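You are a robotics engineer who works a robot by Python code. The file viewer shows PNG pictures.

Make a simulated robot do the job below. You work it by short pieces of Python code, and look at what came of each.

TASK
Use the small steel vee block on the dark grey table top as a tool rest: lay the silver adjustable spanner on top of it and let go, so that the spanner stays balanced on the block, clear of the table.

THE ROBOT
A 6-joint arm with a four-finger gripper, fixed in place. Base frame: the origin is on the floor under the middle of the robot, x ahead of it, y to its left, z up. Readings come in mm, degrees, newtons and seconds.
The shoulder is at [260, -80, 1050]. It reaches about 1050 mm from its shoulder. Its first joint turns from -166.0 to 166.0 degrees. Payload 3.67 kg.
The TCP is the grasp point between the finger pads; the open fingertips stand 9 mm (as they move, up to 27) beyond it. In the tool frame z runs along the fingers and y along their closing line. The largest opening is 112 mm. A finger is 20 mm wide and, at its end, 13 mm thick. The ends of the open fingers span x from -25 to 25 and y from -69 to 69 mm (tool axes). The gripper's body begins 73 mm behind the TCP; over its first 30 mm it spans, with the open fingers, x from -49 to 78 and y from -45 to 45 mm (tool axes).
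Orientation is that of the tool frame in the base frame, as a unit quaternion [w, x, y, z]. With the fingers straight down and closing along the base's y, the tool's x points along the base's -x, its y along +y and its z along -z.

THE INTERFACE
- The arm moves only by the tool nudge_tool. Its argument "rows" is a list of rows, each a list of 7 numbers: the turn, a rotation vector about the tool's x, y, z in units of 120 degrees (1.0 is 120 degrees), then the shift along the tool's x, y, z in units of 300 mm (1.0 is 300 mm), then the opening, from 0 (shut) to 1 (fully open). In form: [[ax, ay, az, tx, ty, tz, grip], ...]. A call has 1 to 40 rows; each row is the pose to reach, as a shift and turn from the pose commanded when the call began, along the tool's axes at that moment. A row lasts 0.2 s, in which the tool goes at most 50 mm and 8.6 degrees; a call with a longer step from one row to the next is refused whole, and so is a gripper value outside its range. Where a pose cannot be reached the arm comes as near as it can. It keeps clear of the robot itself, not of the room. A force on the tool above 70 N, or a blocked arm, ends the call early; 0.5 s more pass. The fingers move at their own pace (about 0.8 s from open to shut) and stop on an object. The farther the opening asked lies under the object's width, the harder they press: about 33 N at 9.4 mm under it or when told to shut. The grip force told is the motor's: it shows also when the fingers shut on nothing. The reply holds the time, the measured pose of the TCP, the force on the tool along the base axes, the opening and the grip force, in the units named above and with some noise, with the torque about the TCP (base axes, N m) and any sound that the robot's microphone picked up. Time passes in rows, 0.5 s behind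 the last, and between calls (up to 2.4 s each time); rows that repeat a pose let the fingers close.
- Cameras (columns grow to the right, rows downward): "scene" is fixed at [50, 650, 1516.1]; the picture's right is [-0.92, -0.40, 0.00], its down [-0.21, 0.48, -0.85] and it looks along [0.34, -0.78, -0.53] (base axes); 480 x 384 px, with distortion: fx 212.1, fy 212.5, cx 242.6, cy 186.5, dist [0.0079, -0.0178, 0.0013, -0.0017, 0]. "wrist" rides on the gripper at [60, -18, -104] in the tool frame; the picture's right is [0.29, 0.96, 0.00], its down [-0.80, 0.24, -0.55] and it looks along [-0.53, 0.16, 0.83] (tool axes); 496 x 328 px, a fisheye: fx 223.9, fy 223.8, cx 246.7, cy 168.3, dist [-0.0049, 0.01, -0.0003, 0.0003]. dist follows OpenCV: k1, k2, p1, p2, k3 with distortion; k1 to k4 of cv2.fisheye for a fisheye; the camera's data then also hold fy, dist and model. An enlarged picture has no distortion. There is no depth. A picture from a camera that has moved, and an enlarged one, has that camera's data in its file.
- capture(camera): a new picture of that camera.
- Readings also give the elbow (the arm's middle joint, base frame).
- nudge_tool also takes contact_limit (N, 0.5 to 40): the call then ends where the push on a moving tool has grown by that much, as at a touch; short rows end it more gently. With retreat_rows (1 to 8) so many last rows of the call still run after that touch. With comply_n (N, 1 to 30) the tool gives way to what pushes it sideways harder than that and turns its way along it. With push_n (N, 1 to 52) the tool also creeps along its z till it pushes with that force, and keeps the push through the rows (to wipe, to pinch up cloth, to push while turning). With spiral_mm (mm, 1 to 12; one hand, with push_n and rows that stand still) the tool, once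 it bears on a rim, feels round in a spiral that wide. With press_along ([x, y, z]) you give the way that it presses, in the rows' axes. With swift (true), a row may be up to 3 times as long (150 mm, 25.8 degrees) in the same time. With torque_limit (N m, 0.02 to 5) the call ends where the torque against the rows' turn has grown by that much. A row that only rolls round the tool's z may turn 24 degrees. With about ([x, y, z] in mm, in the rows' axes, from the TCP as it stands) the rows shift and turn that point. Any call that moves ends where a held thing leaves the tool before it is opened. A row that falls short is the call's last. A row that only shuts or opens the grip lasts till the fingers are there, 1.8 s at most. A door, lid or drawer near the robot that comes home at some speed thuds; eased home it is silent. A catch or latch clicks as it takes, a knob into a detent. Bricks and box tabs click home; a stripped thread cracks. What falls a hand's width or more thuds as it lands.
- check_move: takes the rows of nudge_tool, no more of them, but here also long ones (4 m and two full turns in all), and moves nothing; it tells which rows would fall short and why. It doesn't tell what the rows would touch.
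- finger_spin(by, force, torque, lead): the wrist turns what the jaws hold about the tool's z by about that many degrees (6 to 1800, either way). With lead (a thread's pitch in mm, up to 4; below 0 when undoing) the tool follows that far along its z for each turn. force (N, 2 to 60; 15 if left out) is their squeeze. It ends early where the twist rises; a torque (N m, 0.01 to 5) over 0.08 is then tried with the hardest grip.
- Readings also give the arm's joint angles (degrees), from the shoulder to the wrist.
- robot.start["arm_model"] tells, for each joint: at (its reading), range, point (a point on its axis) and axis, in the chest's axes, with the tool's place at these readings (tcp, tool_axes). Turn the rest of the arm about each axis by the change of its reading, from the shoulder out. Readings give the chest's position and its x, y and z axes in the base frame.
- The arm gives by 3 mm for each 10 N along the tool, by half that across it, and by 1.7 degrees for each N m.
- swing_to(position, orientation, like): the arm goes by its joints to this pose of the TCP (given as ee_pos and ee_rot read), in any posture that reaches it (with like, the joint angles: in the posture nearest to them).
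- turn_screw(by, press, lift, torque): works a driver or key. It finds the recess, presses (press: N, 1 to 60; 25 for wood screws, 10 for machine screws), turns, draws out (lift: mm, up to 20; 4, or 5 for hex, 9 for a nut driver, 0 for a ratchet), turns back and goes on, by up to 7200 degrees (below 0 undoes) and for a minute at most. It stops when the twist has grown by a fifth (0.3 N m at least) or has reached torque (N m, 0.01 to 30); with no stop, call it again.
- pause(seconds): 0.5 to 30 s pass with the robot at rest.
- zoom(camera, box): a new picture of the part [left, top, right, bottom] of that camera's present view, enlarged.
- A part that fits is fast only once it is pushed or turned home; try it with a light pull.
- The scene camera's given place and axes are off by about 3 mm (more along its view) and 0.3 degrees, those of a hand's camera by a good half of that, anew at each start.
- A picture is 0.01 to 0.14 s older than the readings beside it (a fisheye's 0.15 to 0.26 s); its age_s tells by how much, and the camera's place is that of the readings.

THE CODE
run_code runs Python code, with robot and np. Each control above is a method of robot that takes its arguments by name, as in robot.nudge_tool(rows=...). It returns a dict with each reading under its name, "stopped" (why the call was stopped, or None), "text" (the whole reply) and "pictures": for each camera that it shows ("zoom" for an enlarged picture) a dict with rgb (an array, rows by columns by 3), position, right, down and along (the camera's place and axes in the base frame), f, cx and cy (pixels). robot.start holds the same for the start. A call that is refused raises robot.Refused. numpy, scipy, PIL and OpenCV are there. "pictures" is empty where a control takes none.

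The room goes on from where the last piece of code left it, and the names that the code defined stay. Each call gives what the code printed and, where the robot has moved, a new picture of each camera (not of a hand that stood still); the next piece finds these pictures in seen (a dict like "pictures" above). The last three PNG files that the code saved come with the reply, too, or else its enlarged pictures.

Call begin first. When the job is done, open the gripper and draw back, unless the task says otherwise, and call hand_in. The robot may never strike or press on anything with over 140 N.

Request:
begin()

```text
The code runs in /workdir/runs/start0.
time: 0.0
ee_pos: [547.9, -39.8, 1072.1]
ee_rot: [-0.001, 0.0, 1.0, 0.0]
ft_force: [-0.7, 1.0, 1.2]
wrist_torque: [0.01, 0.0, 0.03]
width: 111.9
finger_force: 0.0
joint angles: [-21.8, -13.6, 0.0, 135.0, 0.0, 58.6, 21.8]
elbow: [203.2, -103.3, 1473.3]
chest position: [261.2, -1.0, 1049.2]
chest axes: [[1.0, 0.0, -0.0012], [0.0, 1.0, 0.0003], [0.0012, -0.0003, 1.0]]
at 0 s; pictures: scene, wrist
```

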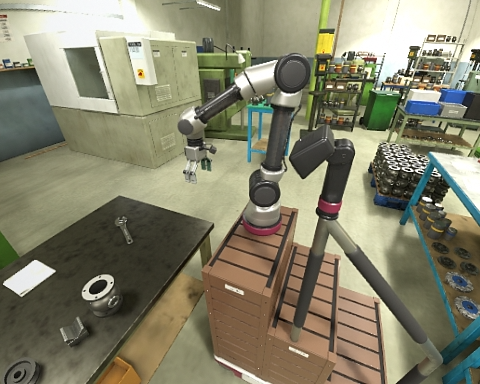

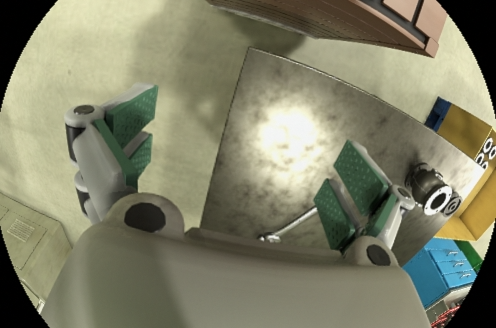

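```python
import numpy as np, cv2
from PIL import Image
s=robot.start
for k,v in s.items():
    if k!='pictures': print(k,v)
for c,p in s['pictures'].items():
    print(c,{k:v for k,v in p.items() if k!='rgb'})
z1=robot.zoom(camera='scene',box=[0,180,240,384])
z2=robot.zoom(camera='scene',box=[45,300,105,360])
z3=robot.zoom(camera='scene',box=[95,200,155,260])
print({k:v for k,v in z2['pictures']['zoom'].items() if k!='rgb'}, z2['pictures']['zoom']['rgb'].shape)
```

```text
stopped None
text time: 0.0
ee_pos: [547.9, -39.8, 1072.1]
ee_rot: [-0.001, 0.0, 1.0, 0.0]
ft_force: [-0.7, 1.0, 1.2]
wrist_torque: [0.01, 0.0, 0.03]
width: 111.9
finger_force: 0.0
joint angles: [-21.8, -13.6, 0.0, 135.0, 0.0, 58.6, 21.8]
elbow: [203.2, -103.3, 1473.3]
chest position: [261.2, -1.0, 1049.2]
chest axes: [[1.0, 0.0, -0.0012], [0.0, 1.0, 0.0003], [0.0012, -0.0003, 1.0]]
time 0.0
ee_pos [547.9, -39.8, 1072.1]
ee_rot [-0.001, 0.0, 1.0, 0.0]
ft_force [-0.7, 1.0, 1.2]
wrist_torque [0.01, 0.0, 0.03]
width 111.9
finger_force 0.0
joint angles [-21.8, -13.6, 0.0, 135.0, 0.0, 58.6, 21.8]
elbow [203.2, -103.3, 1473.3]
chest position [261.2, -1.0, 1049.2]
chest axes [[1.0, 0.0, -0.0012], [0.0, 1.0, 0.0003], [0.0012, -0.0003, 1.0]]
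arm_model {'at': [-21.78, -13.62, 0.0, 134.99, 0.0, 58.63, 21.78], 'range': [[-164.0, 164.0], [-84.0, 118.0], [0.0, 0.0], [2.0, 147.0], [-164.0, 164.0], [-115.0, 115.0], [-172.0, 172.0]], 'point': [[-1.1, -79.7, -148.9], [-1.2, -79.7, 1.1], [-29.2, -90.8, 124.7], [-58.3, -102.2, 422.5], [56.5, -56.3, 394.2], [285.0, -39.4, 261.4], [285.0, -39.4, 191.4]], 'axis': [[0.0012, -0.0003, -1.0], [-0.3711, 0.9286, -0.0007], [0.0, 0.0, 0.0], [-0.3711, 0.9286, -0.0007], [0.7935, 0.3167, -0.5197], [-0.3711, 0.9286, -0.0008], [0.0012, -0.0003, -1.0]], 'slides': [False, False, False, False, False, False, False], 'tcp': [285.2, -39.5, 24.9], 'tool_axes': [[-1.0, 0.0, -0.0012], [0.0, 1.0, -0.0003], [0.0012, -0.0003, -1.0]]}
scene {'position': array([  50. ,  650. , 1516.1]), 'right': array([-0.9185, -0.3955,  0.    ]), 'down': array([-0.2082,  0.4835, -0.8502]), 'along': array([ 0.3363, -0.7809, -0.5264]), 'f': 212.1, 'cx': 242.6, 'cy': 186.5, 'fy': 212.5, 'dist': array([ 0.0079, -0.0178,  0.0013, -0.0017,  0.    ]), 'model': 'radial', 'age_s': 0.09}
wrist {'position': array([ 486.4,  -58.4, 1176.5]), 'right': array([-2.872e-01,  9.579e-01,  1.000e-04]), 'down': array([0.7976, 0.2391, 0.5537]), 'along': array([ 0.5303,  0.1591, -0.8328]), 'f': 223.9, 'cx': 246.7, 'cy': 168.3, 'fy': 223.8, 'dist': array([-0.0049,  0.01  , -0.0003,  0.0003]), 'model': 'fisheye', 'age_s': 0.257}
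{'position': array([  50. ,  650. , 1516.1]), 'right': array([-0.9185, -0.3955,  0.    ]), 'down': array([-0.2082,  0.4835, -0.8502]), 'along': array([ 0.3363, -0.7809, -0.5264]), 'f': 1258.2, 'cx': 1248.5, 'cy': -670.4, 'age_s': 0.09} (384, 480, 3)
at 0 s; pictures: 002_zoom.png, 003_zoom.png, 004_zoom.png
```

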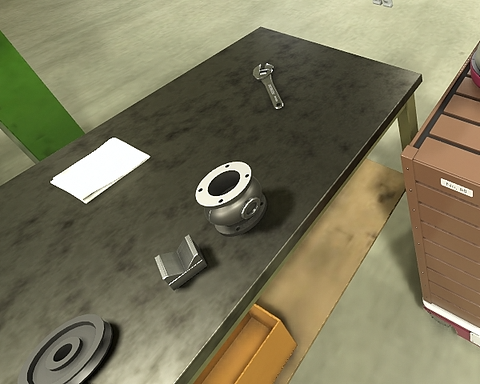

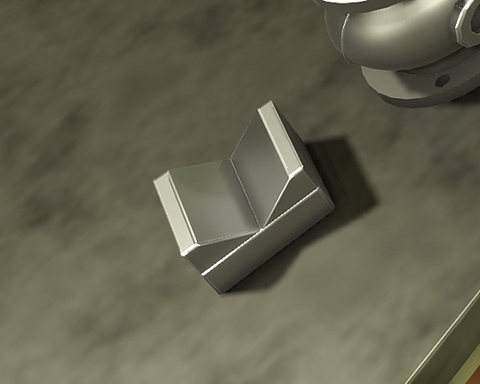

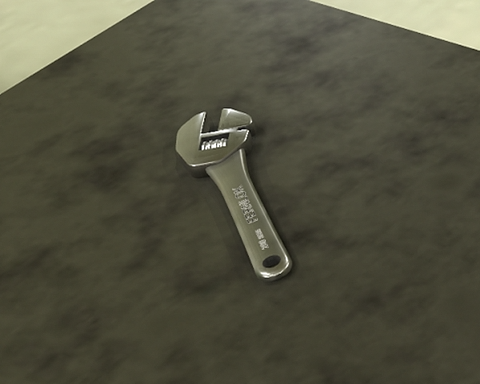

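```python
from scipy.spatial.transform import Rotation as Rot
def ray(p,u,v):
    fx=p['f']; fy=p.get('fy',fx)
    K=np.array([[fx,0,p['cx']],[0,fy,p['cy']],[0,0,1.]])
    pt=np.array([[[u,v]]],float)
    m=p.get('model')
    if m=='fisheye':
        x=(u-p['cx'])/fx; y=(v-p['cy'])/fy
        td=np.hypot(x,y); th=td; k=p['dist']
        for i in range(20):
            th=td/(1+k[0]*th**2+k[1]*th**4+k[2]*th**6+k[3]*th**8)
        sc=np.sin(th)/max(td,1e-9)
        d=np.array([x*sc,y*sc,np.cos(th)])
    elif m=='radial':
        n=cv2.undistortPoints(pt,K,np.array(p['dist']))[0,0]; d=np.array([n[0],n[1],1])
    else:
        d=np.array([(u-p['cx'])/fx,(v-p['cy'])/fy,1])
    w=d[0]*np.array(p['right'])+d[1]*np.array(p['down'])+d[2]*np.array(p['along'])
    return np.array(p['position'],float), w/np.linalg.norm(w)
def proj(p,X):
    X=np.atleast_2d(X)-p['position']
    c=np.stack([X@p['right'],X@p['down'],X@p['along']],1)
    fx=p['f']; fy=p.get('fy',fx); m=p.get('model')
    if m=='fisheye':
        r=np.hypot(c[:,0],c[:,1]); th=np.arctan2(r,c[:,2]); k=p['dist']
        td=th*(1+k[0]*th**2+k[1]*th**4+k[2]*th**6+k[3]*th**8)
        x=c[:,0]/np.maximum(r,1e-9)*td; y=c[:,1]/np.maximum(r,1e-9)*td
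    else:
        x=c[:,0]/c[:,2]; y=c[:,1]/c[:,2]
        if m=='radial':
            k1,k2,p1,p2,k3=p['dist']; r2=x*x+y*y; f=1+k1*r2+k2*r2**2+k3*r2**3
            x,y=x*f+2*p1*x*y+p2*(r2+2*x*x), y*f+p1*(r2+2*y*y)+2*p2*x*y
    return np.stack([x*fx+p['cx'],y*fy+p['cy']],1)
def tri(rays):
    A=np.zeros((3,3));b=np.zeros(3)
    for o,d in rays:
        M=np.eye(3)-np.outer(d,d);A+=M;b+=M@o
    X=np.linalg.solve(A,b)
    return X,[round(float(np.linalg.norm(np.cross(X-o,d))),2) for o,d in rays]
def onz(p,u,v,z):
    o,d=ray(p,u,v); return o+d*(z-o[2])/d[2]
S=s['pictures']['scene'];W=s['pictures']['wrist']
Z1=z1['pictures']['zoom'];Z2=z2['pictures']['zoom'];Z3=z3['pictures']['zoom']
print(tri([ray(Z1,422,74),ray(W,249,47)]))
print(tri([ray(Z1,224,182),ray(W,438,201)]))
print(tri([ray(Z3,213,135),ray(W,269,238)]))
for z in (750,780,800):
  print(z,onz(Z3,213,135,z),onz(Z3,272,262,z),onz(Z2,220,293,z),onz(Z2,334,208,z))
w=robot.zoom(camera='wrist',box=[230,150,400,280])
```

```text
(array([504.74902416, -48.00361934, 790.54967011]), [3.5, 3.5])
(array([627.63547714, 457.9882204 , 893.98235975]), [2.08, 2.08])
(array([934.96334753, 138.42637542, 798.29215331]), [6.46, 6.46])
750 [1005.51671839  100.5304132   750.        ] [842.58356    187.94557847 750.        ] [653.62861687 593.13835951 750.        ] [637.27992751 543.36647323 750.        ]
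780 [968.09927739 122.04730082 780.        ] [811.54648025 206.03934253 780.        ] [629.99089529 595.36502603 780.        ] [614.28241045 547.54217589 780.        ]
800 [943.15431672 136.39189256 800.        ] [790.85509375 218.1018519  800.        ] [614.23241423 596.84947037 800.        ] [598.9507324  550.32597765 800.        ]
at 0 s; pictures: 005_zoom.png
```

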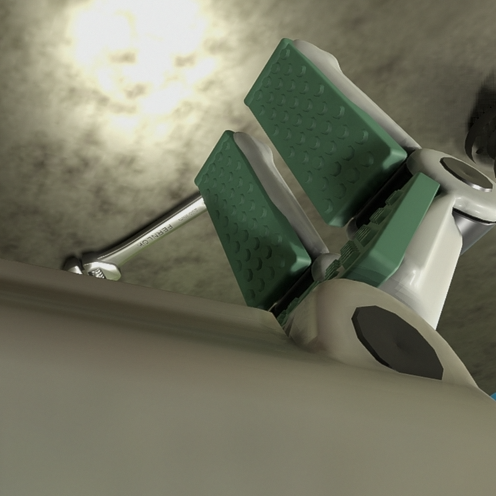

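```python
def q2R(q): return Rot.from_quat([q[1],q[2],q[3],q[0]]).as_matrix()
def R2q(R):
    q=Rot.from_matrix(R).as_quat(); return [q[3],q[0],q[1],q[2]]
R0=np.array([[-1,0,0],[0,1,0],[0,0,-1.]])
def Rz(a): return Rot.from_euler('z',a,degrees=True).as_matrix()
def Rdown(yaw): return Rz(yaw)@R0
class St: pass
st=St(); st.p=np.array([547.9,-39.8,1072.1]); st.R=R0.copy(); st.g=1.0; st.last=s
def brief(r):
    print({k:r.get(k) for k in ('time','ee_pos','ee_rot','ft_force','wrist_torque','width','finger_force','joint angles','stopped')})
def mkrows(p,R,g,step=35,astep=6,hold=1,ease=True):
    dp=st.R.T@(np.array(p,float)-st.p); rv=Rot.from_matrix(st.R.T@R).as_rotvec(degrees=True)
    n=max(1,int(np.ceil(max(np.linalg.norm(dp)/step,np.linalg.norm(rv)/astep))))
    if ease and n>2:
        n=int(np.ceil(n*1.3)); t=np.arange(1,n+1)/n; f=0.5*t+0.5*(0.5-0.5*np.cos(np.pi*t))
    else: f=np.arange(1,n+1)/n
    rows=[list(rv*a/120)+list(dp*a/300)+[g] for a in f]
    rows+= [rows[-1]]*hold
    return [[float(x) for x in r] for r in rows]
def move(p,R=None,g=None,step=35,astep=6,hold=1,ease=True,quiet=False,**kw):
    R=st.R if R is None else R; g=st.g if g is None else g
    rows=mkrows(p,R,g,step,astep,hold,ease)
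    assert len(rows)<=40,len(rows)
    r=robot.nudge_tool(rows=rows,**kw); st.last=r; st.g=g
    err=np.linalg.norm(np.array(r['ee_pos'])-p)
    if r['stopped'] or err>4:
        st.p=np.array(r['ee_pos'],float); st.R=q2R(r['ee_rot']); print('RESYNC',r['text'])
    else:
        st.p=np.array(p,float); st.R=R
    if not quiet: brief(r)
    return r
def save(p,name,sc=1):
    im=Image.fromarray(np.asarray(p['rgb'],np.uint8))
    if sc!=1: im=im.resize((int(im.width*sc),int(im.height*sc)),Image.LANCZOS)
    im.save(name)
# spanner direction head<-tail
d=np.array([955-801,129-212.]);print(np.degrees(np.arctan2(d[1],d[0])))
r=move([860,170,960],Rdown(-28))
```

```text
-28.32293763849981
{'time': 4.6, 'ee_pos': [858.1, 170.9, 960.8], 'ee_rot': [0.001, 0.242, 0.97, 0.0], 'ft_force': [-0.4, 0.1, -0.3], 'wrist_torque': [0.03, -0.01, -0.02], 'width': 111.9, 'finger_force': 0.1, 'joint angles': [-28.9, 39.0, 0.0, 81.3, -0.2, 59.5, 56.9], 'stopped': None}
at 5 s; pictures: scene, wrist
```

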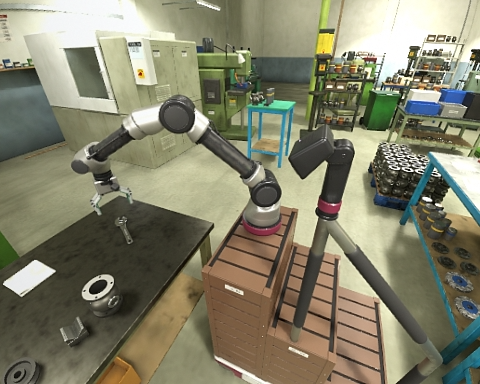

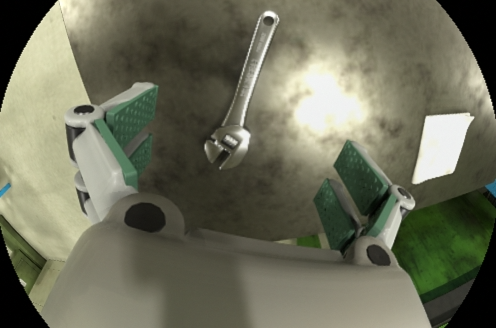

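```python
V={}
def snap(name,box,cam='wrist'):
    r=robot.zoom(camera=cam,box=box); p=r['pictures']['zoom']; V[name]=p; return p
def snapat(name,X,half=50,cam='wrist'):
    c=robot.capture(camera=cam)['pictures'][cam]; V[name+'_full']=c
    u,v=proj(c,np.array(X,float))[0]
    H,Wd=c['rgb'].shape[:2]
    box=[int(max(0,u-half)),int(max(0,v-half)),int(min(Wd,u+half)),int(min(H,v+half))]
    return snap(name,box,cam)
robot.pause(seconds=0.6)
a=snap('a',[160,0,340,180]); print({k:v for k,v in a.items() if k!='rgb'},a['rgb'].shape)
r=move([790,200,920],Rdown(-28)); robot.pause(seconds=0.6)
b=snapat('b',[880,165,795],100)
```

```text
{'position': array([ 796.5,  182.7, 1064.9]), 'right': array([ 0.1948,  0.9808, -0.0013]), 'down': array([ 0.8151, -0.1611,  0.5565]), 'along': array([ 0.5456, -0.1094, -0.8309]), 'f': 460.9, 'cx': 237.4, 'cy': 468.2, 'age_s': 0.254} (496, 496, 3)
{'time': 6.5, 'ee_pos': [788.5, 200.3, 922.3], 'ee_rot': [0.002, 0.241, 0.971, 0.0], 'ft_force': [0.1, -0.1, 0.1], 'wrist_torque': [-0.02, -0.04, 0.0], 'width': 111.9, 'finger_force': 0.2, 'joint angles': [-34.6, 35.4, 0.0, 94.8, -0.3, 49.6, 62.8], 'stopped': None}
at 7 s; pictures: scene, wrist, 009_zoom.png, 013_zoom.png
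```

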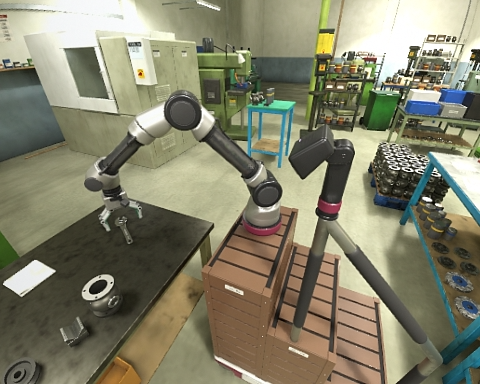

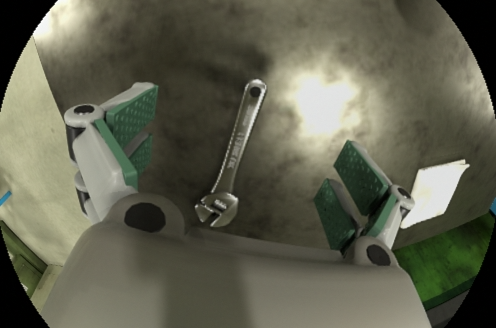

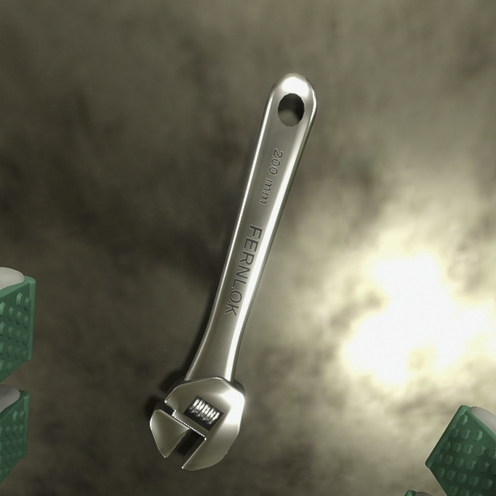

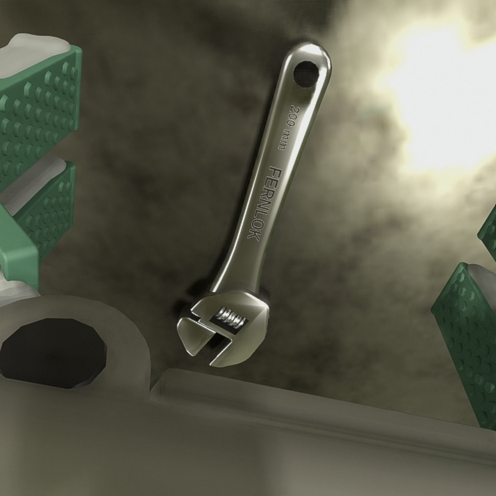

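```python
print('hole',tri([ray(a,291,108),ray(b,306,74),ray(Z3,271,261)]), tri([ray(a,291,108),ray(b,306,74)]))
print('fixed jaw tip',tri([ray(a,182,468),ray(b,210,365)]))
print('mov jaw tip',tri([ray(a,166,457),ray(b,192,356)]))
print('worm',tri([ray(a,205,410),ray(b,230,319),ray(Z3,213,144)]))
r=move([900,148,885],Rdown(-28)); robot.pause(seconds=0.6)
c=snapat('c',[925,140,800],60)
```

```text
hole (array([785.57239675, 212.98125886, 802.40857674]), [4.62, 3.17, 7.44]) (array([782.82559321, 209.47608511, 809.940417  ]), [0.51, 0.51])
fixed jaw tip (array([954.37715564, 114.61224549, 813.8542763 ]), [0.6, 0.6])
mov jaw tip (array([943.68617255, 106.24912094, 814.18499928]), [0.0, 0.0])
worm (array([925.47634957, 139.73854754, 803.55070432]), [5.17, 4.08, 8.13])
{'time': 8.8, 'ee_pos': [898.4, 148.3, 887.2], 'ee_rot': [0.001, 0.241, 0.971, 0.001], 'ft_force': [0.0, 0.6, 0.3], 'wrist_torque': [0.04, -0.04, -0.02], 'width': 111.9, 'finger_force': 0.0, 'joint angles': [-25.6, 47.5, 0.0, 77.1, -0.1, 55.2, 53.6], 'stopped': None}
at 9 s; pictures: scene, wrist, 018_zoom.png
```

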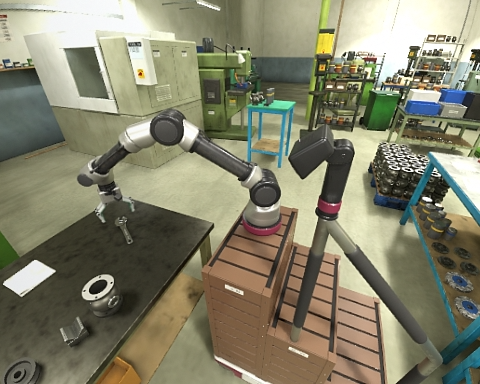

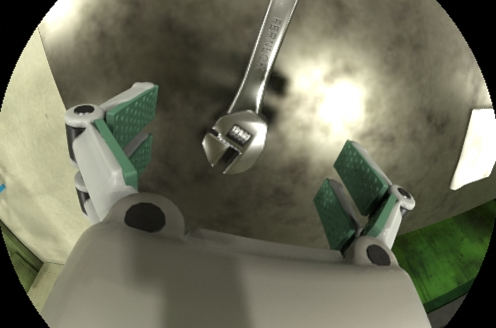

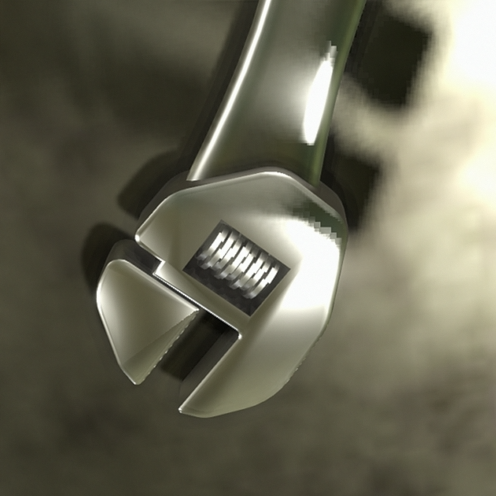

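```python
print('fixed jaw tip',tri([ray(a,182,468),ray(b,210,365),ray(c,180,410)]))
print('mov jaw tip',tri([ray(a,166,457),ray(b,192,356),ray(c,136,384)]))
print('worm',tri([ray(a,205,410),ray(b,230,319),ray(c,237,265)]))
r=move([860,150,930],Rdown(20),quiet=True)
r=move([830,95,890],Rdown(62)); robot.pause(seconds=0.6)
d_=snapat('d',[870,165,800],125)
```

```text
fixed jaw tip (array([954.52277787, 114.95451948, 813.95271823]), [0.98, 0.24, 0.75])
mov jaw tip (array([944.70680889, 106.12488861, 813.36157043]), [0.5, 0.34, 0.79])
worm (array([917.39733502, 138.63186921, 813.31085998]), [1.02, 0.25, 0.88])
{'time': 14.7, 'ee_pos': [827.8, 95.8, 892.0], 'ee_rot': [0.0, -0.515, 0.857, 0.0], 'ft_force': [-0.3, -0.3, 0.3], 'wrist_torque': [0.0, -0.01, -0.01], 'width': 111.9, 'finger_force': 0.1, 'joint angles': [-23.8, 37.4, 0.0, 96.4, 0.0, 46.1, -38.1], 'stopped': None}
at 15 s; pictures: scene, wrist, 024_zoom.png
```

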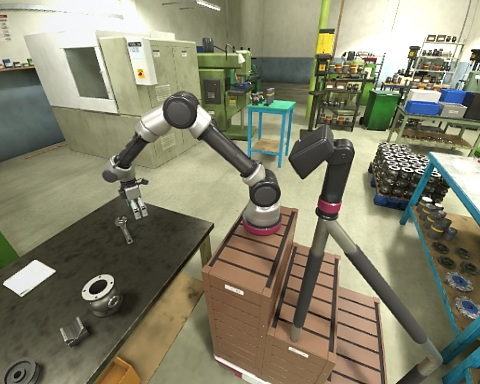

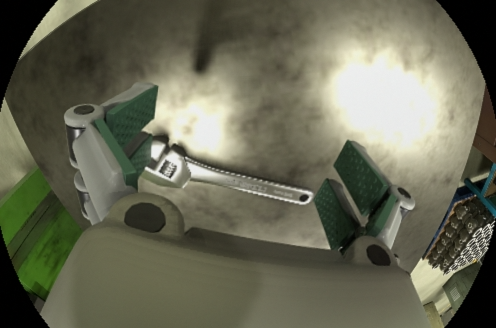

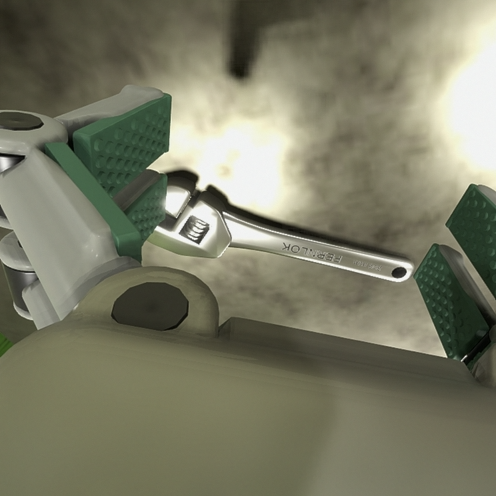

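```python
print('hole',tri([ray(a,291,108),ray(b,306,74),ray(d_,399,272)]))
print('worm',tri([ray(a,205,410),ray(b,230,319),ray(c,237,265),ray(d_,196,231)]))
for uv in [(155,181),(183,253),(197,245),(168,173),(258,108),(271,101),(302,168),(291,176)]:
    print(uv,onz(Z2,*uv,840).round(1))
print([onz(Z2,*uv,800).round(1) for uv in [(220,293),(334,208)]])
r=move([830,120,1000],Rdown(45),quiet=True)
r=move([650,560,1000],Rdown(0)); robot.pause(seconds=0.6)
e=snapat('e',[625,570,820],60)
```

```text
hole (array([783.18771482, 209.53434581, 806.3369414 ]), [0.75, 0.82, 0.29])
worm (array([917.4540363 , 138.59609268, 813.14910525]), [1.0, 0.28, 0.89, 0.1])
(155, 181) [659.8 582.5 840. ]
(183, 253) [615.  596.4 840. ]
(197, 245) [612.4 591.8 840. ]
(168, 173) [657.8 577.7 840. ]
(258, 108) [647.8 540.5 840. ]
(271, 101) [645.2 535.6 840. ]
(302, 168) [599.7 550.3 840. ]
(291, 176) [601.1 554.8 840. ]
[array([614.2, 596.8, 800. ]), array([599. , 550.3, 800. ])]
{'time': 21.3, 'ee_pos': [647.9, 561.3, 1001.8], 'ee_rot': [0.0, 0.0, 1.0, -0.002], 'ft_force': [-0.6, -0.4, 0.2], 'wrist_torque': [0.02, -0.03, -0.03], 'width': 111.9, 'finger_force': 0.0, 'joint angles': [-64.2, 54.1, 0.0, 45.7, -0.2, 80.2, 64.3], 'stopped': None}
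at 22 s; pictures: scene, wrist, 030_zoom.png
```

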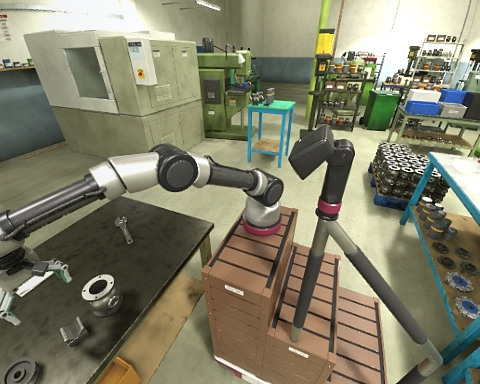

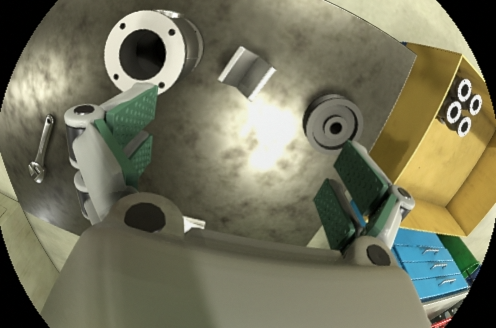

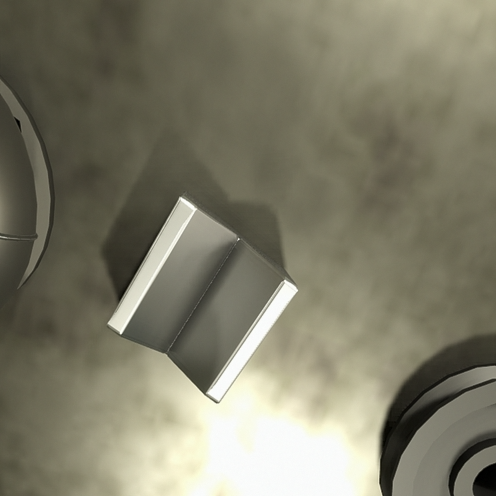

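```python
r=move([600,580,960],Rdown(0)); robot.pause(seconds=0.6)
f=snapat('f',[628,568,825],42)
r=move([690,590,950],Rdown(0)); robot.pause(seconds=0.6)
g=snapat('g',[628,568,825],42)
```

```text
{'time': 22.8, 'ee_pos': [599.0, 580.6, 960.9], 'ee_rot': [0.0, 0.0, 1.0, -0.002], 'ft_force': [-0.5, -0.9, -0.1], 'wrist_torque': [-0.01, 0.02, -0.01], 'width': 111.9, 'finger_force': 0.0, 'joint angles': [-68.3, 53.7, 0.0, 52.9, -0.2, 73.4, 68.4], 'stopped': None}
{'time': 24.9, 'ee_pos': [688.2, 591.3, 950.8], 'ee_rot': [0.0, 0.0, 1.0, -0.002], 'ft_force': [0.1, 0.6, 0.1], 'wrist_torque': [-0.06, 0.01, 0.02], 'width': 111.9, 'finger_force': 0.1, 'joint angles': [-62.5, 71.9, 0.0, 17.1, -0.2, 91.0, 62.5], 'stopped': None}
at 25 s; pictures: scene, wrist, 035_zoom.png, 039_zoom.png
```

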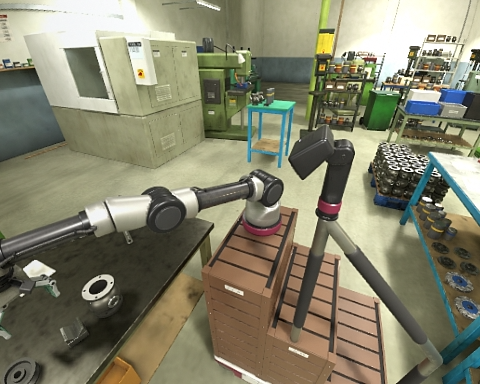

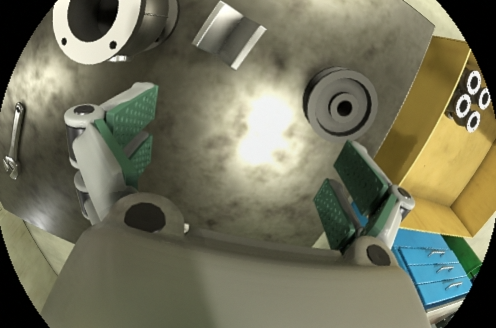

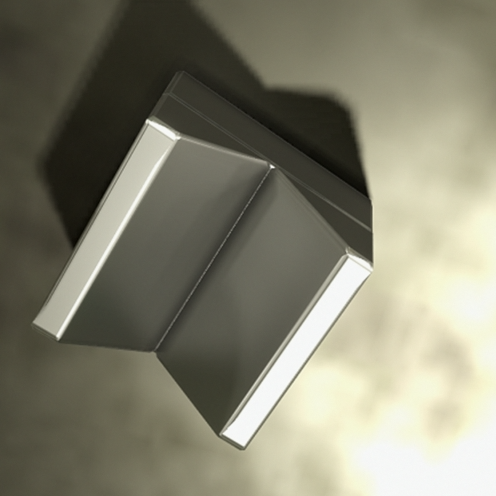

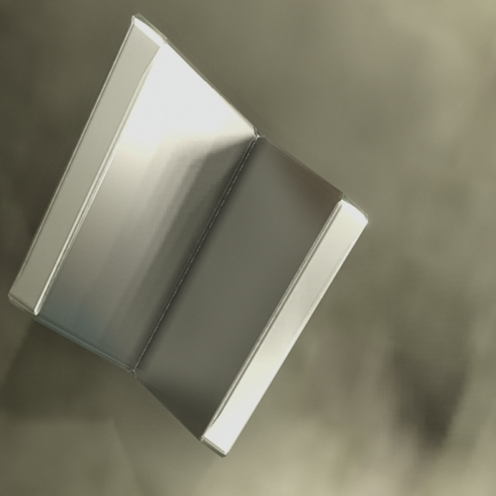

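```python
C={'A_near_out':[(181,197),(146,121),(134,16)],
'A_far_out':[(107,326),(33,324),(9,299)],
'A_near_in':[(196,206),(179,137),(166,41)],
'A_far_in':[(121,335),(57,340),(36,317)],
'B_near_out':[(298,289),(373,267),(368,218)],
'B_far_out':[(218,403),(244,450),(224,457)],
'B_near_in':[(284,279),(348,252),(343,198)],
'B_far_in':[(206,395),(220,435),(201,439)],
'G_near':[(239,238),(273,167),(257,135)],
'G_far':[(167,352),(156,351),(134,372)]}
P={}
for k,uv in C.items():
    X,er=tri([ray(p,*q) for p,q in zip((e,f,g),uv)]);P[k]=X;print(k,X.round(1),er)
cen=np.mean([P[k] for k in P if k[0] in 'AB'],0);print(cen)
gd=sum(P[k+'_far_'+j]-P[k+'_near_'+j] for k in 'AB' for j in ('in','out'))/4;print(gd,np.degrees(np.arctan2(gd[1],gd[0])))
o,dd=ray(f,179,71); print(tri([(o,dd),(P['A_near_out'],np.array([0,0,1.]))]))
E=V['e_full'];F=V['f_full'];G=V['g_full']
save(E,'E.png',2);save(F,'F.png',2);save(G,'G.png',2)
```

```text
A_near_out [600.5 540.5 844.8] [0.87, 1.27, 0.5]
A_far_out [646.3 525.8 842. ] [1.07, 1.58, 0.8]
A_near_in [601.8 546.2 843.5] [1.15, 1.69, 0.57]
A_far_in [647.6 531.4 843.4] [0.97, 1.35, 0.68]
B_near_out [614.9 587.  843.9] [0.95, 1.52, 0.78]
B_far_out [660.9 572.4 843.4] [1.05, 1.78, 0.92]
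B_near_in [613.5 581.5 843.7] [1.16, 1.59, 0.62]
B_far_in [659.1 567.  843.1] [1.04, 1.57, 0.94]
G_near [607.6 563.8 824.5] [0.96, 1.79, 0.89]
G_far [653.3 549.3 824. ] [1.03, 1.65, 0.7]
[630.57458566 556.47316009 843.48258877]
[ 45.81160207 -14.67581501  -0.96482127] -17.7629380235452
(array([600.76120129, 541.20552662, 800.06082085]), [0.7, 0.7])
at 25 s; pictures: E.png, F.png, G.png
```

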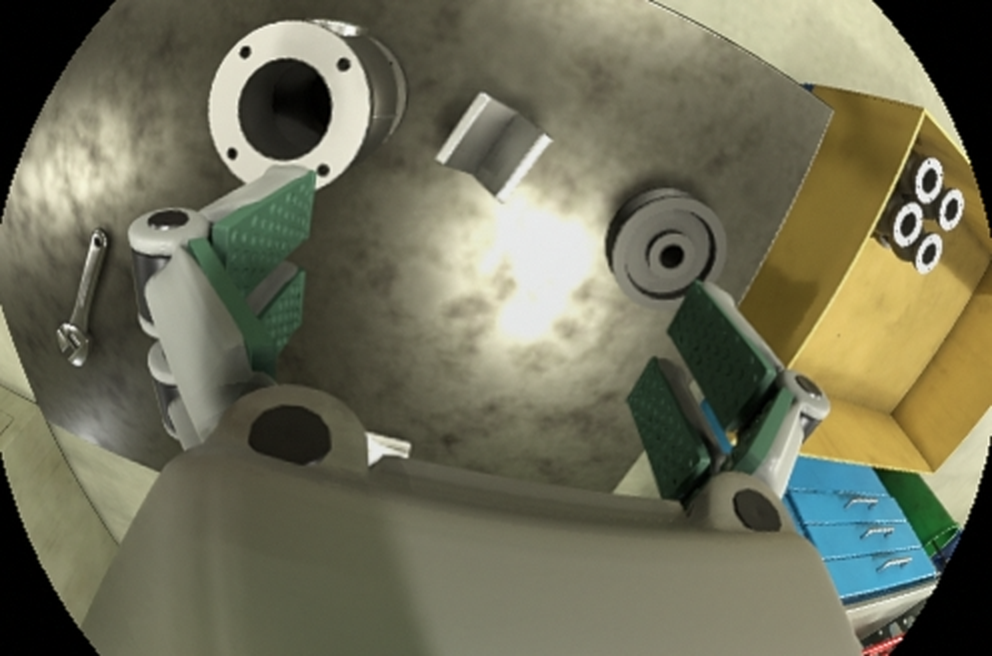

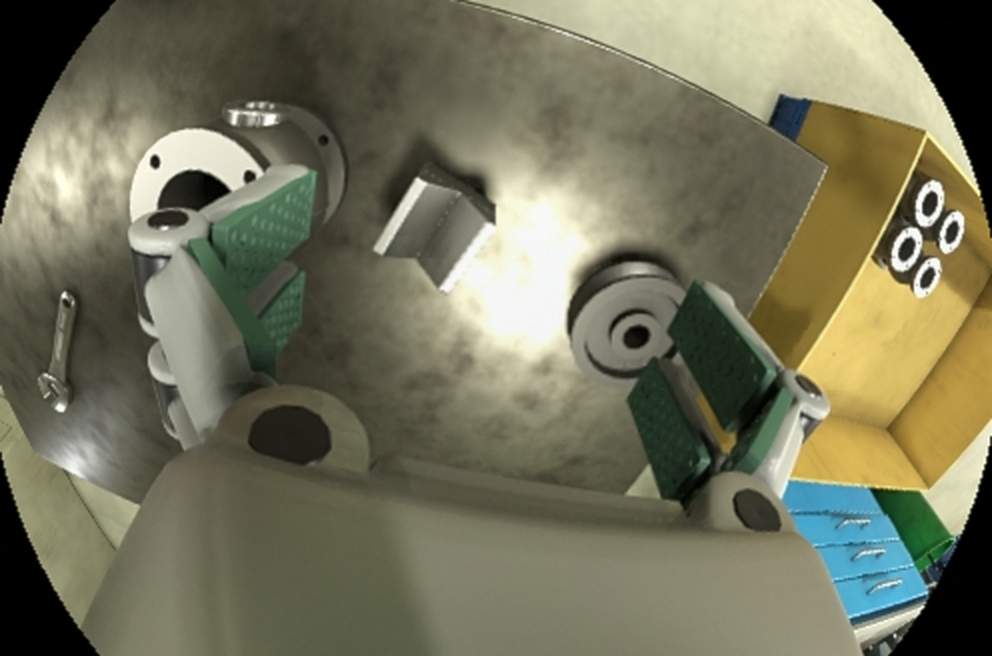

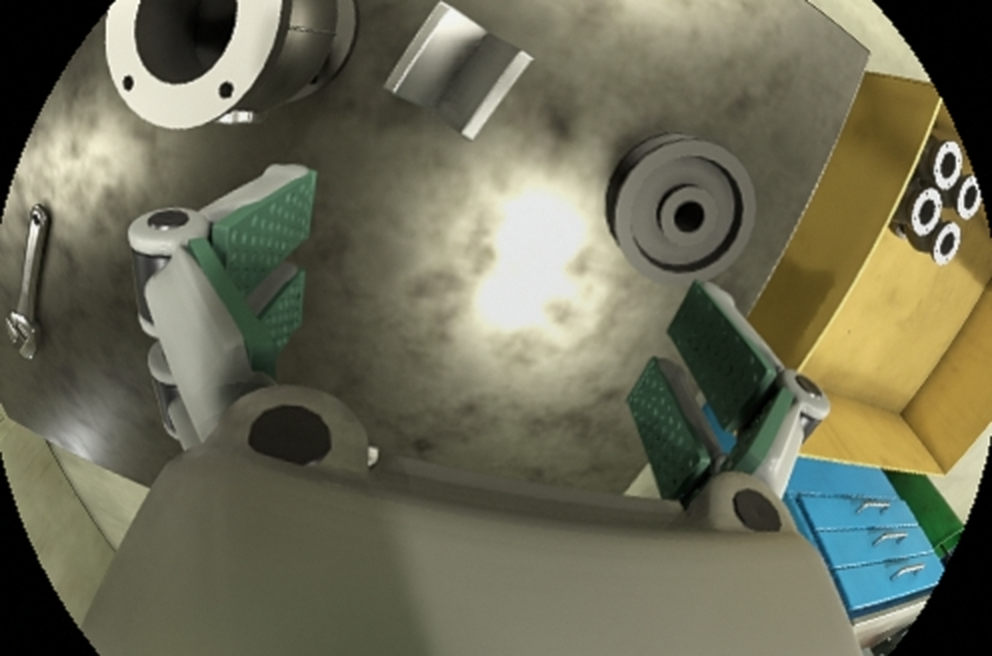

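```python
def h(u,v): return ((u+.5)/2-.5,(v+.5)/2-.5)
hs=[]
print(tri([ray(E,*h(245,51)),ray(F,*h(154,161))]))
print(tri([ray(E,*h(343,64)),ray(F,*h(250,177))]))
print(tri([ray(E,*h(232,153)),ray(G,*h(128,82))]))
print(tri([ray(E,*h(322,170)),ray(G,*h(226,90))]))
print('pulley',tri([ray(E,*h(671,256)),ray(F,*h(636,335)),ray(G,*h(688,215))]))
def circ(Q):
    Q=np.array(Q)[:,:2];A=np.c_[2*Q,np.ones(len(Q))];x=np.linalg.lstsq(A,(Q**2).sum(1),rcond=None)[0]
    return x[:2],np.sqrt(x[2]+x[0]**2+x[1]**2)
for z in (900,905):
  print(circ([onz(E,*h(*q),z) for q in [(208,105),(290,21),(370,105),(352,160),(235,170),(235,45),(350,50)]]))
print('base flange',[onz(E,*h(*q),808).round() for q in [(406,90),(398,60),(395,130)]])
for z in (820,825,830):
  print(circ([onz(G,*h(*q),z) for q in [(619,205),(690,139),(756,208),(690,282),(640,158)]]))
# top-down maps
def ortho(p,cx,cy,z,half,res=0.25,yaw=0):
    n=int(2*half/res); t=(np.arange(n)-n/2+.5)*res
    U,Vv=np.meshgrid(t,-t)
    cs,sn=np.cos(np.radians(yaw)),np.sin(np.radians(yaw))
    X=np.stack([cx+cs*U-sn*Vv,cy+sn*U+cs*Vv,np.full_like(U,z)],-1).reshape(-1,3)
    uv=proj(p,X).reshape(n,n,2).astype(np.float32)
    return cv2.remap(np.asarray(p['rgb'],np.uint8),uv[...,0],uv[...,1],cv2.INTER_CUBIC)
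yawS=-28.0
im=ortho(a,868,163,810,110,0.2,yawS)[300:800]
im2=ortho(c,868,163,813,110,0.2,yawS)[300:800]
im3=ortho(b,868,163,810,110,0.2,yawS)[300:800]
out=np.vstack([im,im2,im3]).copy()
for k in range(0,1101,50):
    for y0 in (0,500,1000): cv2.line(out,(k,y0),(k,y0+12),(255,0,0),1); cv2.putText(out,str(int((k-550)*0.2)),(k-10,y0+26),0,0.4,(255,255,0),1)
for y0 in (250,750,1250): cv2.line(out,(0,y0),(1100,y0),(255,0,0),1)
Image.fromarray(out).save('ortho.png')
```

```text
(array([599.25838616, 422.84696527, 897.15244089]), [0.91, 0.91])
(array([599.62008325, 475.25611153, 895.18868973]), [1.16, 1.16])
(array([650.58273022, 423.84476379, 899.32815986]), [0.79, 0.79])
(array([650.92790658, 475.49096703, 898.40408045]), [0.83, 0.83])
pulley (array([663.55473562, 698.26021835, 824.72418137]), [1.07, 1.35, 1.18])
(array([624.68112728, 450.0302166 ]), np.float64(43.41571210781864))
(array([623.79253408, 452.30177143]), np.float64(42.363974895899524))
base flange [array([613., 491., 808.]), array([594., 481., 808.]), array([641., 491., 808.])]
(array([662.42216253, 700.83821695]), np.float64(44.884452861309924))
(array([661.66508319, 698.10722341]), np.float64(43.92783621891106))
(array([660.90800386, 695.37622987]), np.float64(42.97121957651883))
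at 25 s; pictures: ortho.png
```

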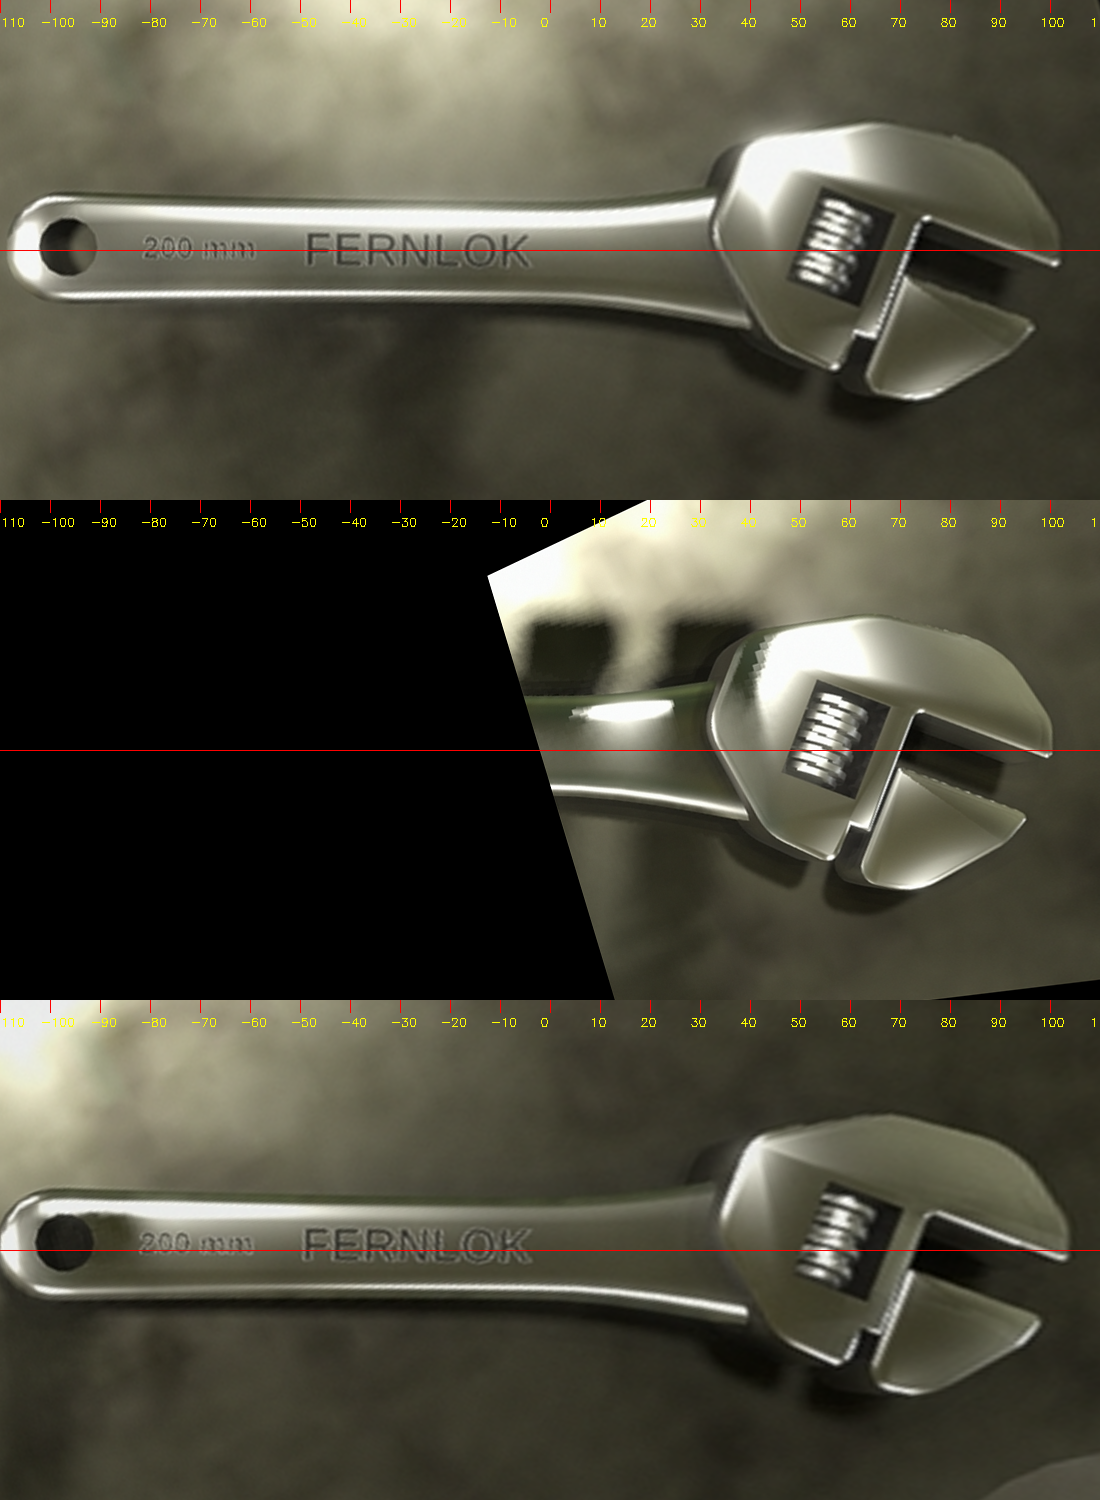

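```python
r=move([660,540,1000],Rdown(10),quiet=True)
r=move([800,250,1000],Rdown(80),quiet=True)
us=np.array([np.cos(np.radians(-28.2)),np.sin(np.radians(-28.2)),0]); ts=np.array([-us[1],us[0],0])
O=np.array([868,163,0.])+ts*0.8
Gp=O+us*(-40)
print(Gp)
r=move([Gp[0],Gp[1],900],Rdown(151.8),g=0.5)
def chk(p,R):
    dp=st.R.T@(np.array(p,float)-st.p); rv=Rot.from_matrix(st.R.T@R).as_rotvec(degrees=True)
    return robot.check_move(rows=[[float(x) for x in list(rv/120)+list(dp/300)+[st.g]]])['text']
hd=np.array([np.cos(np.radians(-139)),np.sin(np.radians(-139)),0])
Pp=np.array([630.6,556.5,0])-hd*62
print(Pp)
for z in (868,900,940,980): print(z,chk([Pp[0],Pp[1],z],Rdown(41)))
robot.pause(seconds=0.6)
i_=snapat('i',[Gp[0],Gp[1],806],110)
```

```text
[833.12590253 182.60707336   0.        ]
{'time': 34.0, 'ee_pos': [831.9, 182.3, 901.4], 'ee_rot': [-0.001, 0.97, -0.244, -0.003], 'ft_force': [-1.1, -0.9, -0.3], 'wrist_torque': [0.03, 0.05, 0.0], 'width': 55.9, 'finger_force': 0.0, 'joint angles': [-30.9, 40.7, 0.0, 88.2, 0.4, 51.3, -121.0], 'stopped': None}
[677.39199397 597.1756598    0.        ]
868 every row is in reach
900 every row is in reach
940 every row is in reach
980 would fall short: row 1 (row 1: the arm is stretched; short by 8.0 mm and 2.0 degrees; no clear posture reaches the last pose from here; it does with the tool turned by [15.0, -1.0, 0.0] degrees about the base axes)
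at 35 s; pictures: scene, wrist, 050_zoom.png
```

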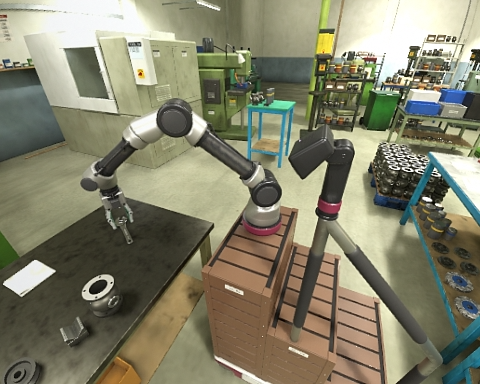

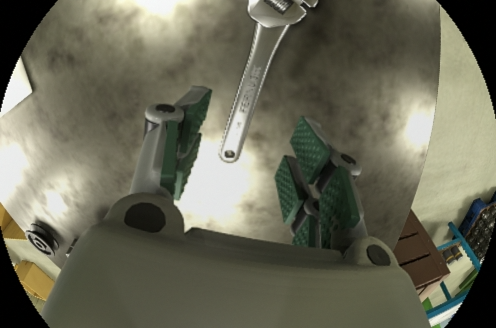

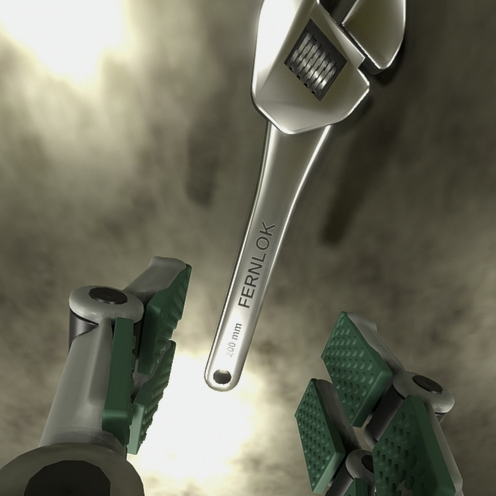

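```python
def ruler(im,res,half):
    out=im.copy();n=out.shape[1]
    for sv in range(-int(half)//10*10,int(half)+1,10):
        k=int(n/2+sv/res); cv2.line(out,(k,0),(k,12),(255,0,0),1); cv2.putText(out,str(sv),(k-10,26),0,0.4,(255,255,0),1)
    cv2.line(out,(0,out.shape[0]//2),(n,out.shape[0]//2),(255,0,0),1)
    return out
Image.fromarray(np.vstack([ruler(ortho(p,868,163,809,110,0.2,-28)[300:800],0.2,110) for p in (a,i_)])).save('ortho.png')
print('hole',tri([ray(a,291,108),ray(b,306,74),ray(d_,399,272),ray(i_,222,377)]))
r=robot.pause(seconds=3);print(r['text'])
def ft(n=10,sec=1.0):
    A=[]
    for k in range(n):
        r=robot.pause(seconds=sec);A.append(r['ft_force']+r['wrist_torque']+r['ee_pos'])
    A=np.array(A);print('mean',A.mean(0).round(4),'\nsd',A.std(0).round(4));return A
np.set_printoptions(suppress=True,linewidth=150)
B0=ft(12,1.0)
```

```text
hole (array([782.83393731, 209.69645015, 807.55492929]), [0.55, 0.8, 1.32, 1.59])
time: 37.6
ee_pos: [831.9, 182.4, 901.6]
ee_rot: [-0.001, 0.969, -0.245, -0.003]
ft_force: [0.6, 0.0, 0.4]
mean force: [-0.01, 0.05, 0.07]
wrist_torque: [0.0, 0.0, 0.04]
width: 55.9
finger_force: 0.1
joint angles: [-30.9, 40.6, 0.0, 88.2, 0.3, 51.3, -120.9]
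elbow: [521.1, 76.1, 1342.5]
chest position: [261.0, -0.4, 1048.4]
chest axes: [[1.0, 0.0, -0.0017], [0.0, 1.0, -0.0005], [0.0017, 0.0005, 1.0]]
mean [ -0.05    -0.15    -0.1917  -0.0108  -0.0033  -0.01   831.9    182.4    901.5917] 
sd [0.556  0.3926 0.5837 0.0206 0.0131 0.0208 0.     0.     0.0276]
at 50 s; pictures: scene, wrist, ortho.png
```

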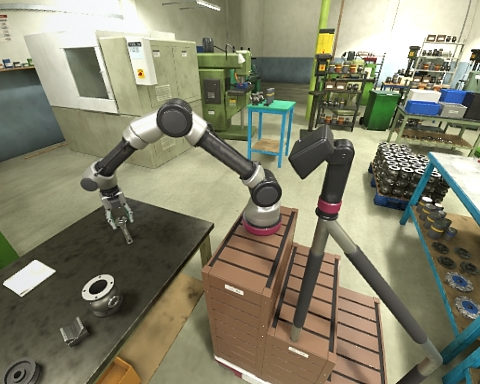

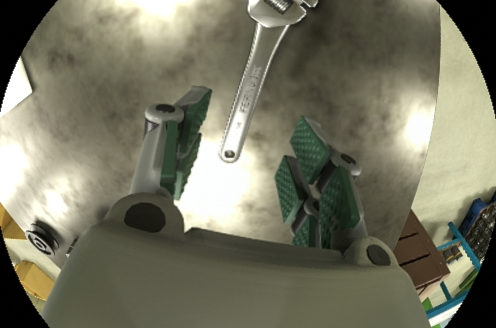

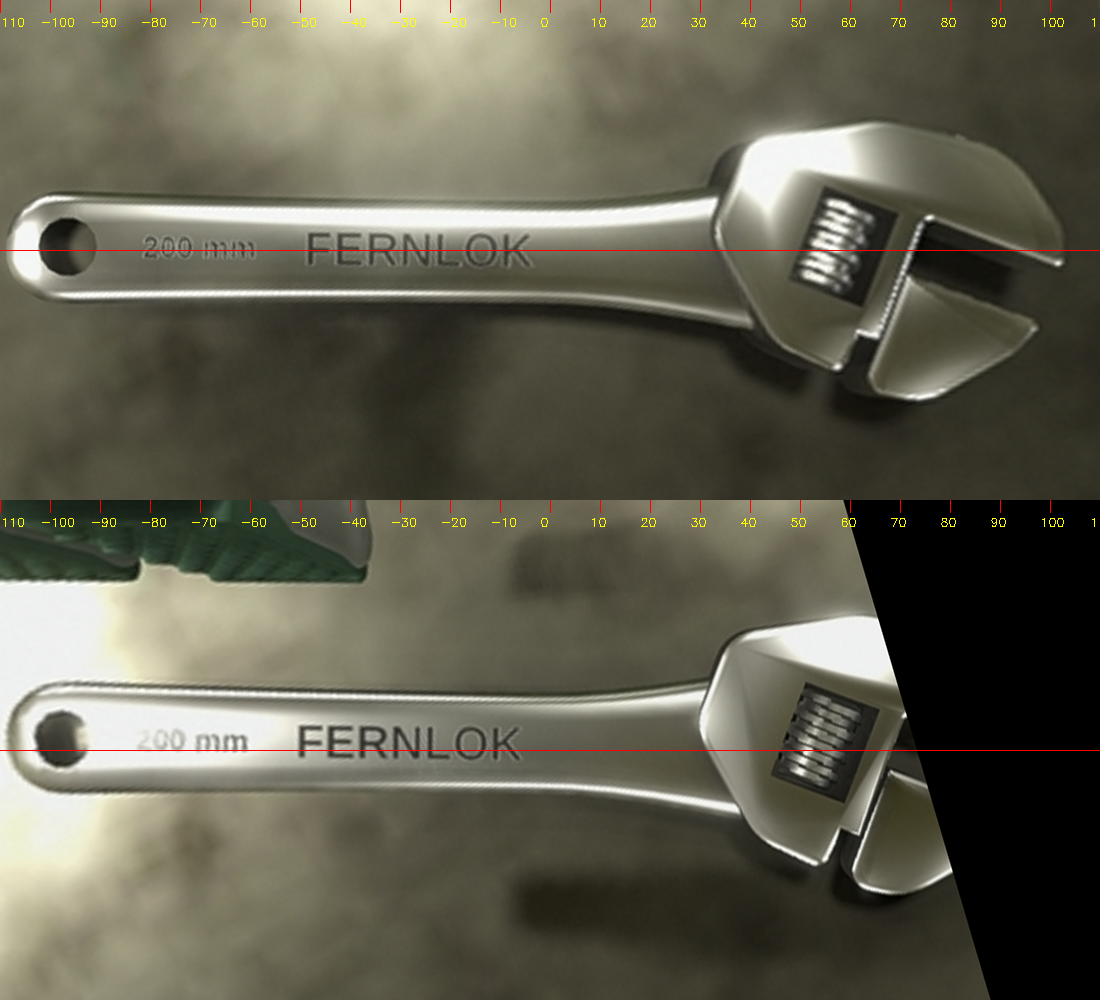

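```python
B0=np.vstack([B0,ft(30,0.5)]);print(B0.mean(0))
Tp=Gp-ts*65
r=move([Tp[0],Tp[1],880],Rdown(151.4),g=20/112,hold=4)
r=move([Tp[0],Tp[1],836],step=15,hold=3)
r=move([Tp[0],Tp[1],815],step=1.0,ease=False,hold=0,contact_limit=3)
print(r['text'])
r=robot.pause(seconds=1);print(r['text'])
```

```text
mean [  0.0367  -0.0833   0.13     0.0057   0.0027   0.0003 831.9    182.4    901.6   ] 
sd [0.4593 0.4576 0.488  0.0235 0.0184 0.0209 0.     0.     0.    ]
[  0.01190476  -0.10238095   0.03809524   0.00095238   0.00095238  -0.00261905 831.9        182.4        901.59761905]
{'time': 66.5, 'ee_pos': [799.4, 126.7, 880.2], 'ee_rot': [0.001, 0.969, -0.246, -0.001], 'ft_force': [0.9, 0.3, 0.0], 'wrist_torque': [-0.02, -0.01, 0.01], 'width': 20.1, 'finger_force': 0.0, 'joint angles': [-27.7, 36.7, 0.0, 100.2, -0.1, 43.1, -123.9], 'stopped': None}
{'time': 68.0, 'ee_pos': [801.2, 125.1, 838.9], 'ee_rot': [0.001, 0.97, -0.245, -0.001], 'ft_force': [0.5, -0.4, -0.5], 'wrist_torque': [-0.02, 0.06, 0.0], 'width': 20.1, 'finger_force': 0.1, 'joint angles': [-27.8, 40.7, 0.0, 100.7, -0.1, 38.7, -123.9], 'stopped': None}
RESYNC time: 71.2
ee_pos: [801.6, 126.4, 827.2]
ee_rot: [0.001, 0.97, -0.245, -0.001]
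ft_force: [-0.3, 1.1, 0.1]
wrist_torque: [0.02, -0.03, 0.0]
width: 20.1
finger_force: 0.1
joint angles: [-27.8, 41.8, 0.0, 100.7, -0.1, 37.6, -123.8]
elbow: [534.2, 67.8, 1340.0]
joints allow a turn about the tool's z of: [290.0, -50.0]
chest position: [260.9, -0.5, 1048.4]
chest axes: [[1.0, 0.0, -0.0017], [0.0, 1.0, -0.0004], [0.0017, 0.0004, 1.0]]
stopped in row 13: the force on the tool changed by as much as was asked; the commanded pose now lies on the row's line, as far along as the tool got
{'time': 71.2, 'ee_pos': [801.6, 126.4, 827.2], 'ee_rot': [0.001, 0.97, -0.245, -0.001], 'ft_force': [-0.3, 1.1, 0.1], 'wrist_torque': [0.02, -0.03, 0.0], 'width': 20.1, 'finger_force': 0.1, 'joint angles': [-27.8, 41.8, 0.0, 100.7, -0.1, 37.6, -123.8], 'stopped': "stopped in row 13: the force on the tool changed by as much as was asked; the commanded pose now lies on the row's line, as far along as the tool got"}
time: 71.2
ee_pos: [801.6, 126.4, 827.2]
ee_rot: [0.001, 0.97, -0.245, -0.001]
ft_force: [-0.3, 1.1, 0.1]
wrist_torque: [0.02, -0.03, 0.0]
width: 20.1
finger_force: 0.1
joint angles: [-27.8, 41.8, 0.0, 100.7, -0.1, 37.6, -123.8]
elbow: [534.2, 67.8, 1340.0]
joints allow a turn about the tool's z of: [290.0, -50.0]
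chest position: [260.9, -0.5, 1048.4]
chest axes: [[1.0, 0.0, -0.0017], [0.0, 1.0, -0.0004], [0.0017, 0.0004, 1.0]]
stopped in row 13: the force on the tool changed by as much as was asked; the commanded pose now lies on the row's line, as far along as the tool got
time: 72.2
ee_pos: [801.6, 126.3, 827.2]
ee_rot: [0.001, 0.97, -0.245, 0.0]
ft_force: [-0.2, 1.8, 0.6]
mean force: [0.16, 0.21, 0.62]
wrist_torque: [0.02, -0.03, -0.04]
width: 20.1
finger_force: 0.2
joint angles: [-27.8, 41.8, 0.0, 100.7, -0.1, 37.5, -123.8]
elbow: [534.2, 67.8, 1340.0]
chest position: [260.9, -0.5, 1048.4]
chest axes: [[1.0, 0.0, -0.0017], [0.0, 1.0, -0.0004], [0.0017, 0.0004, 1.0]]
at 72 s; pictures: scene, wrist
```

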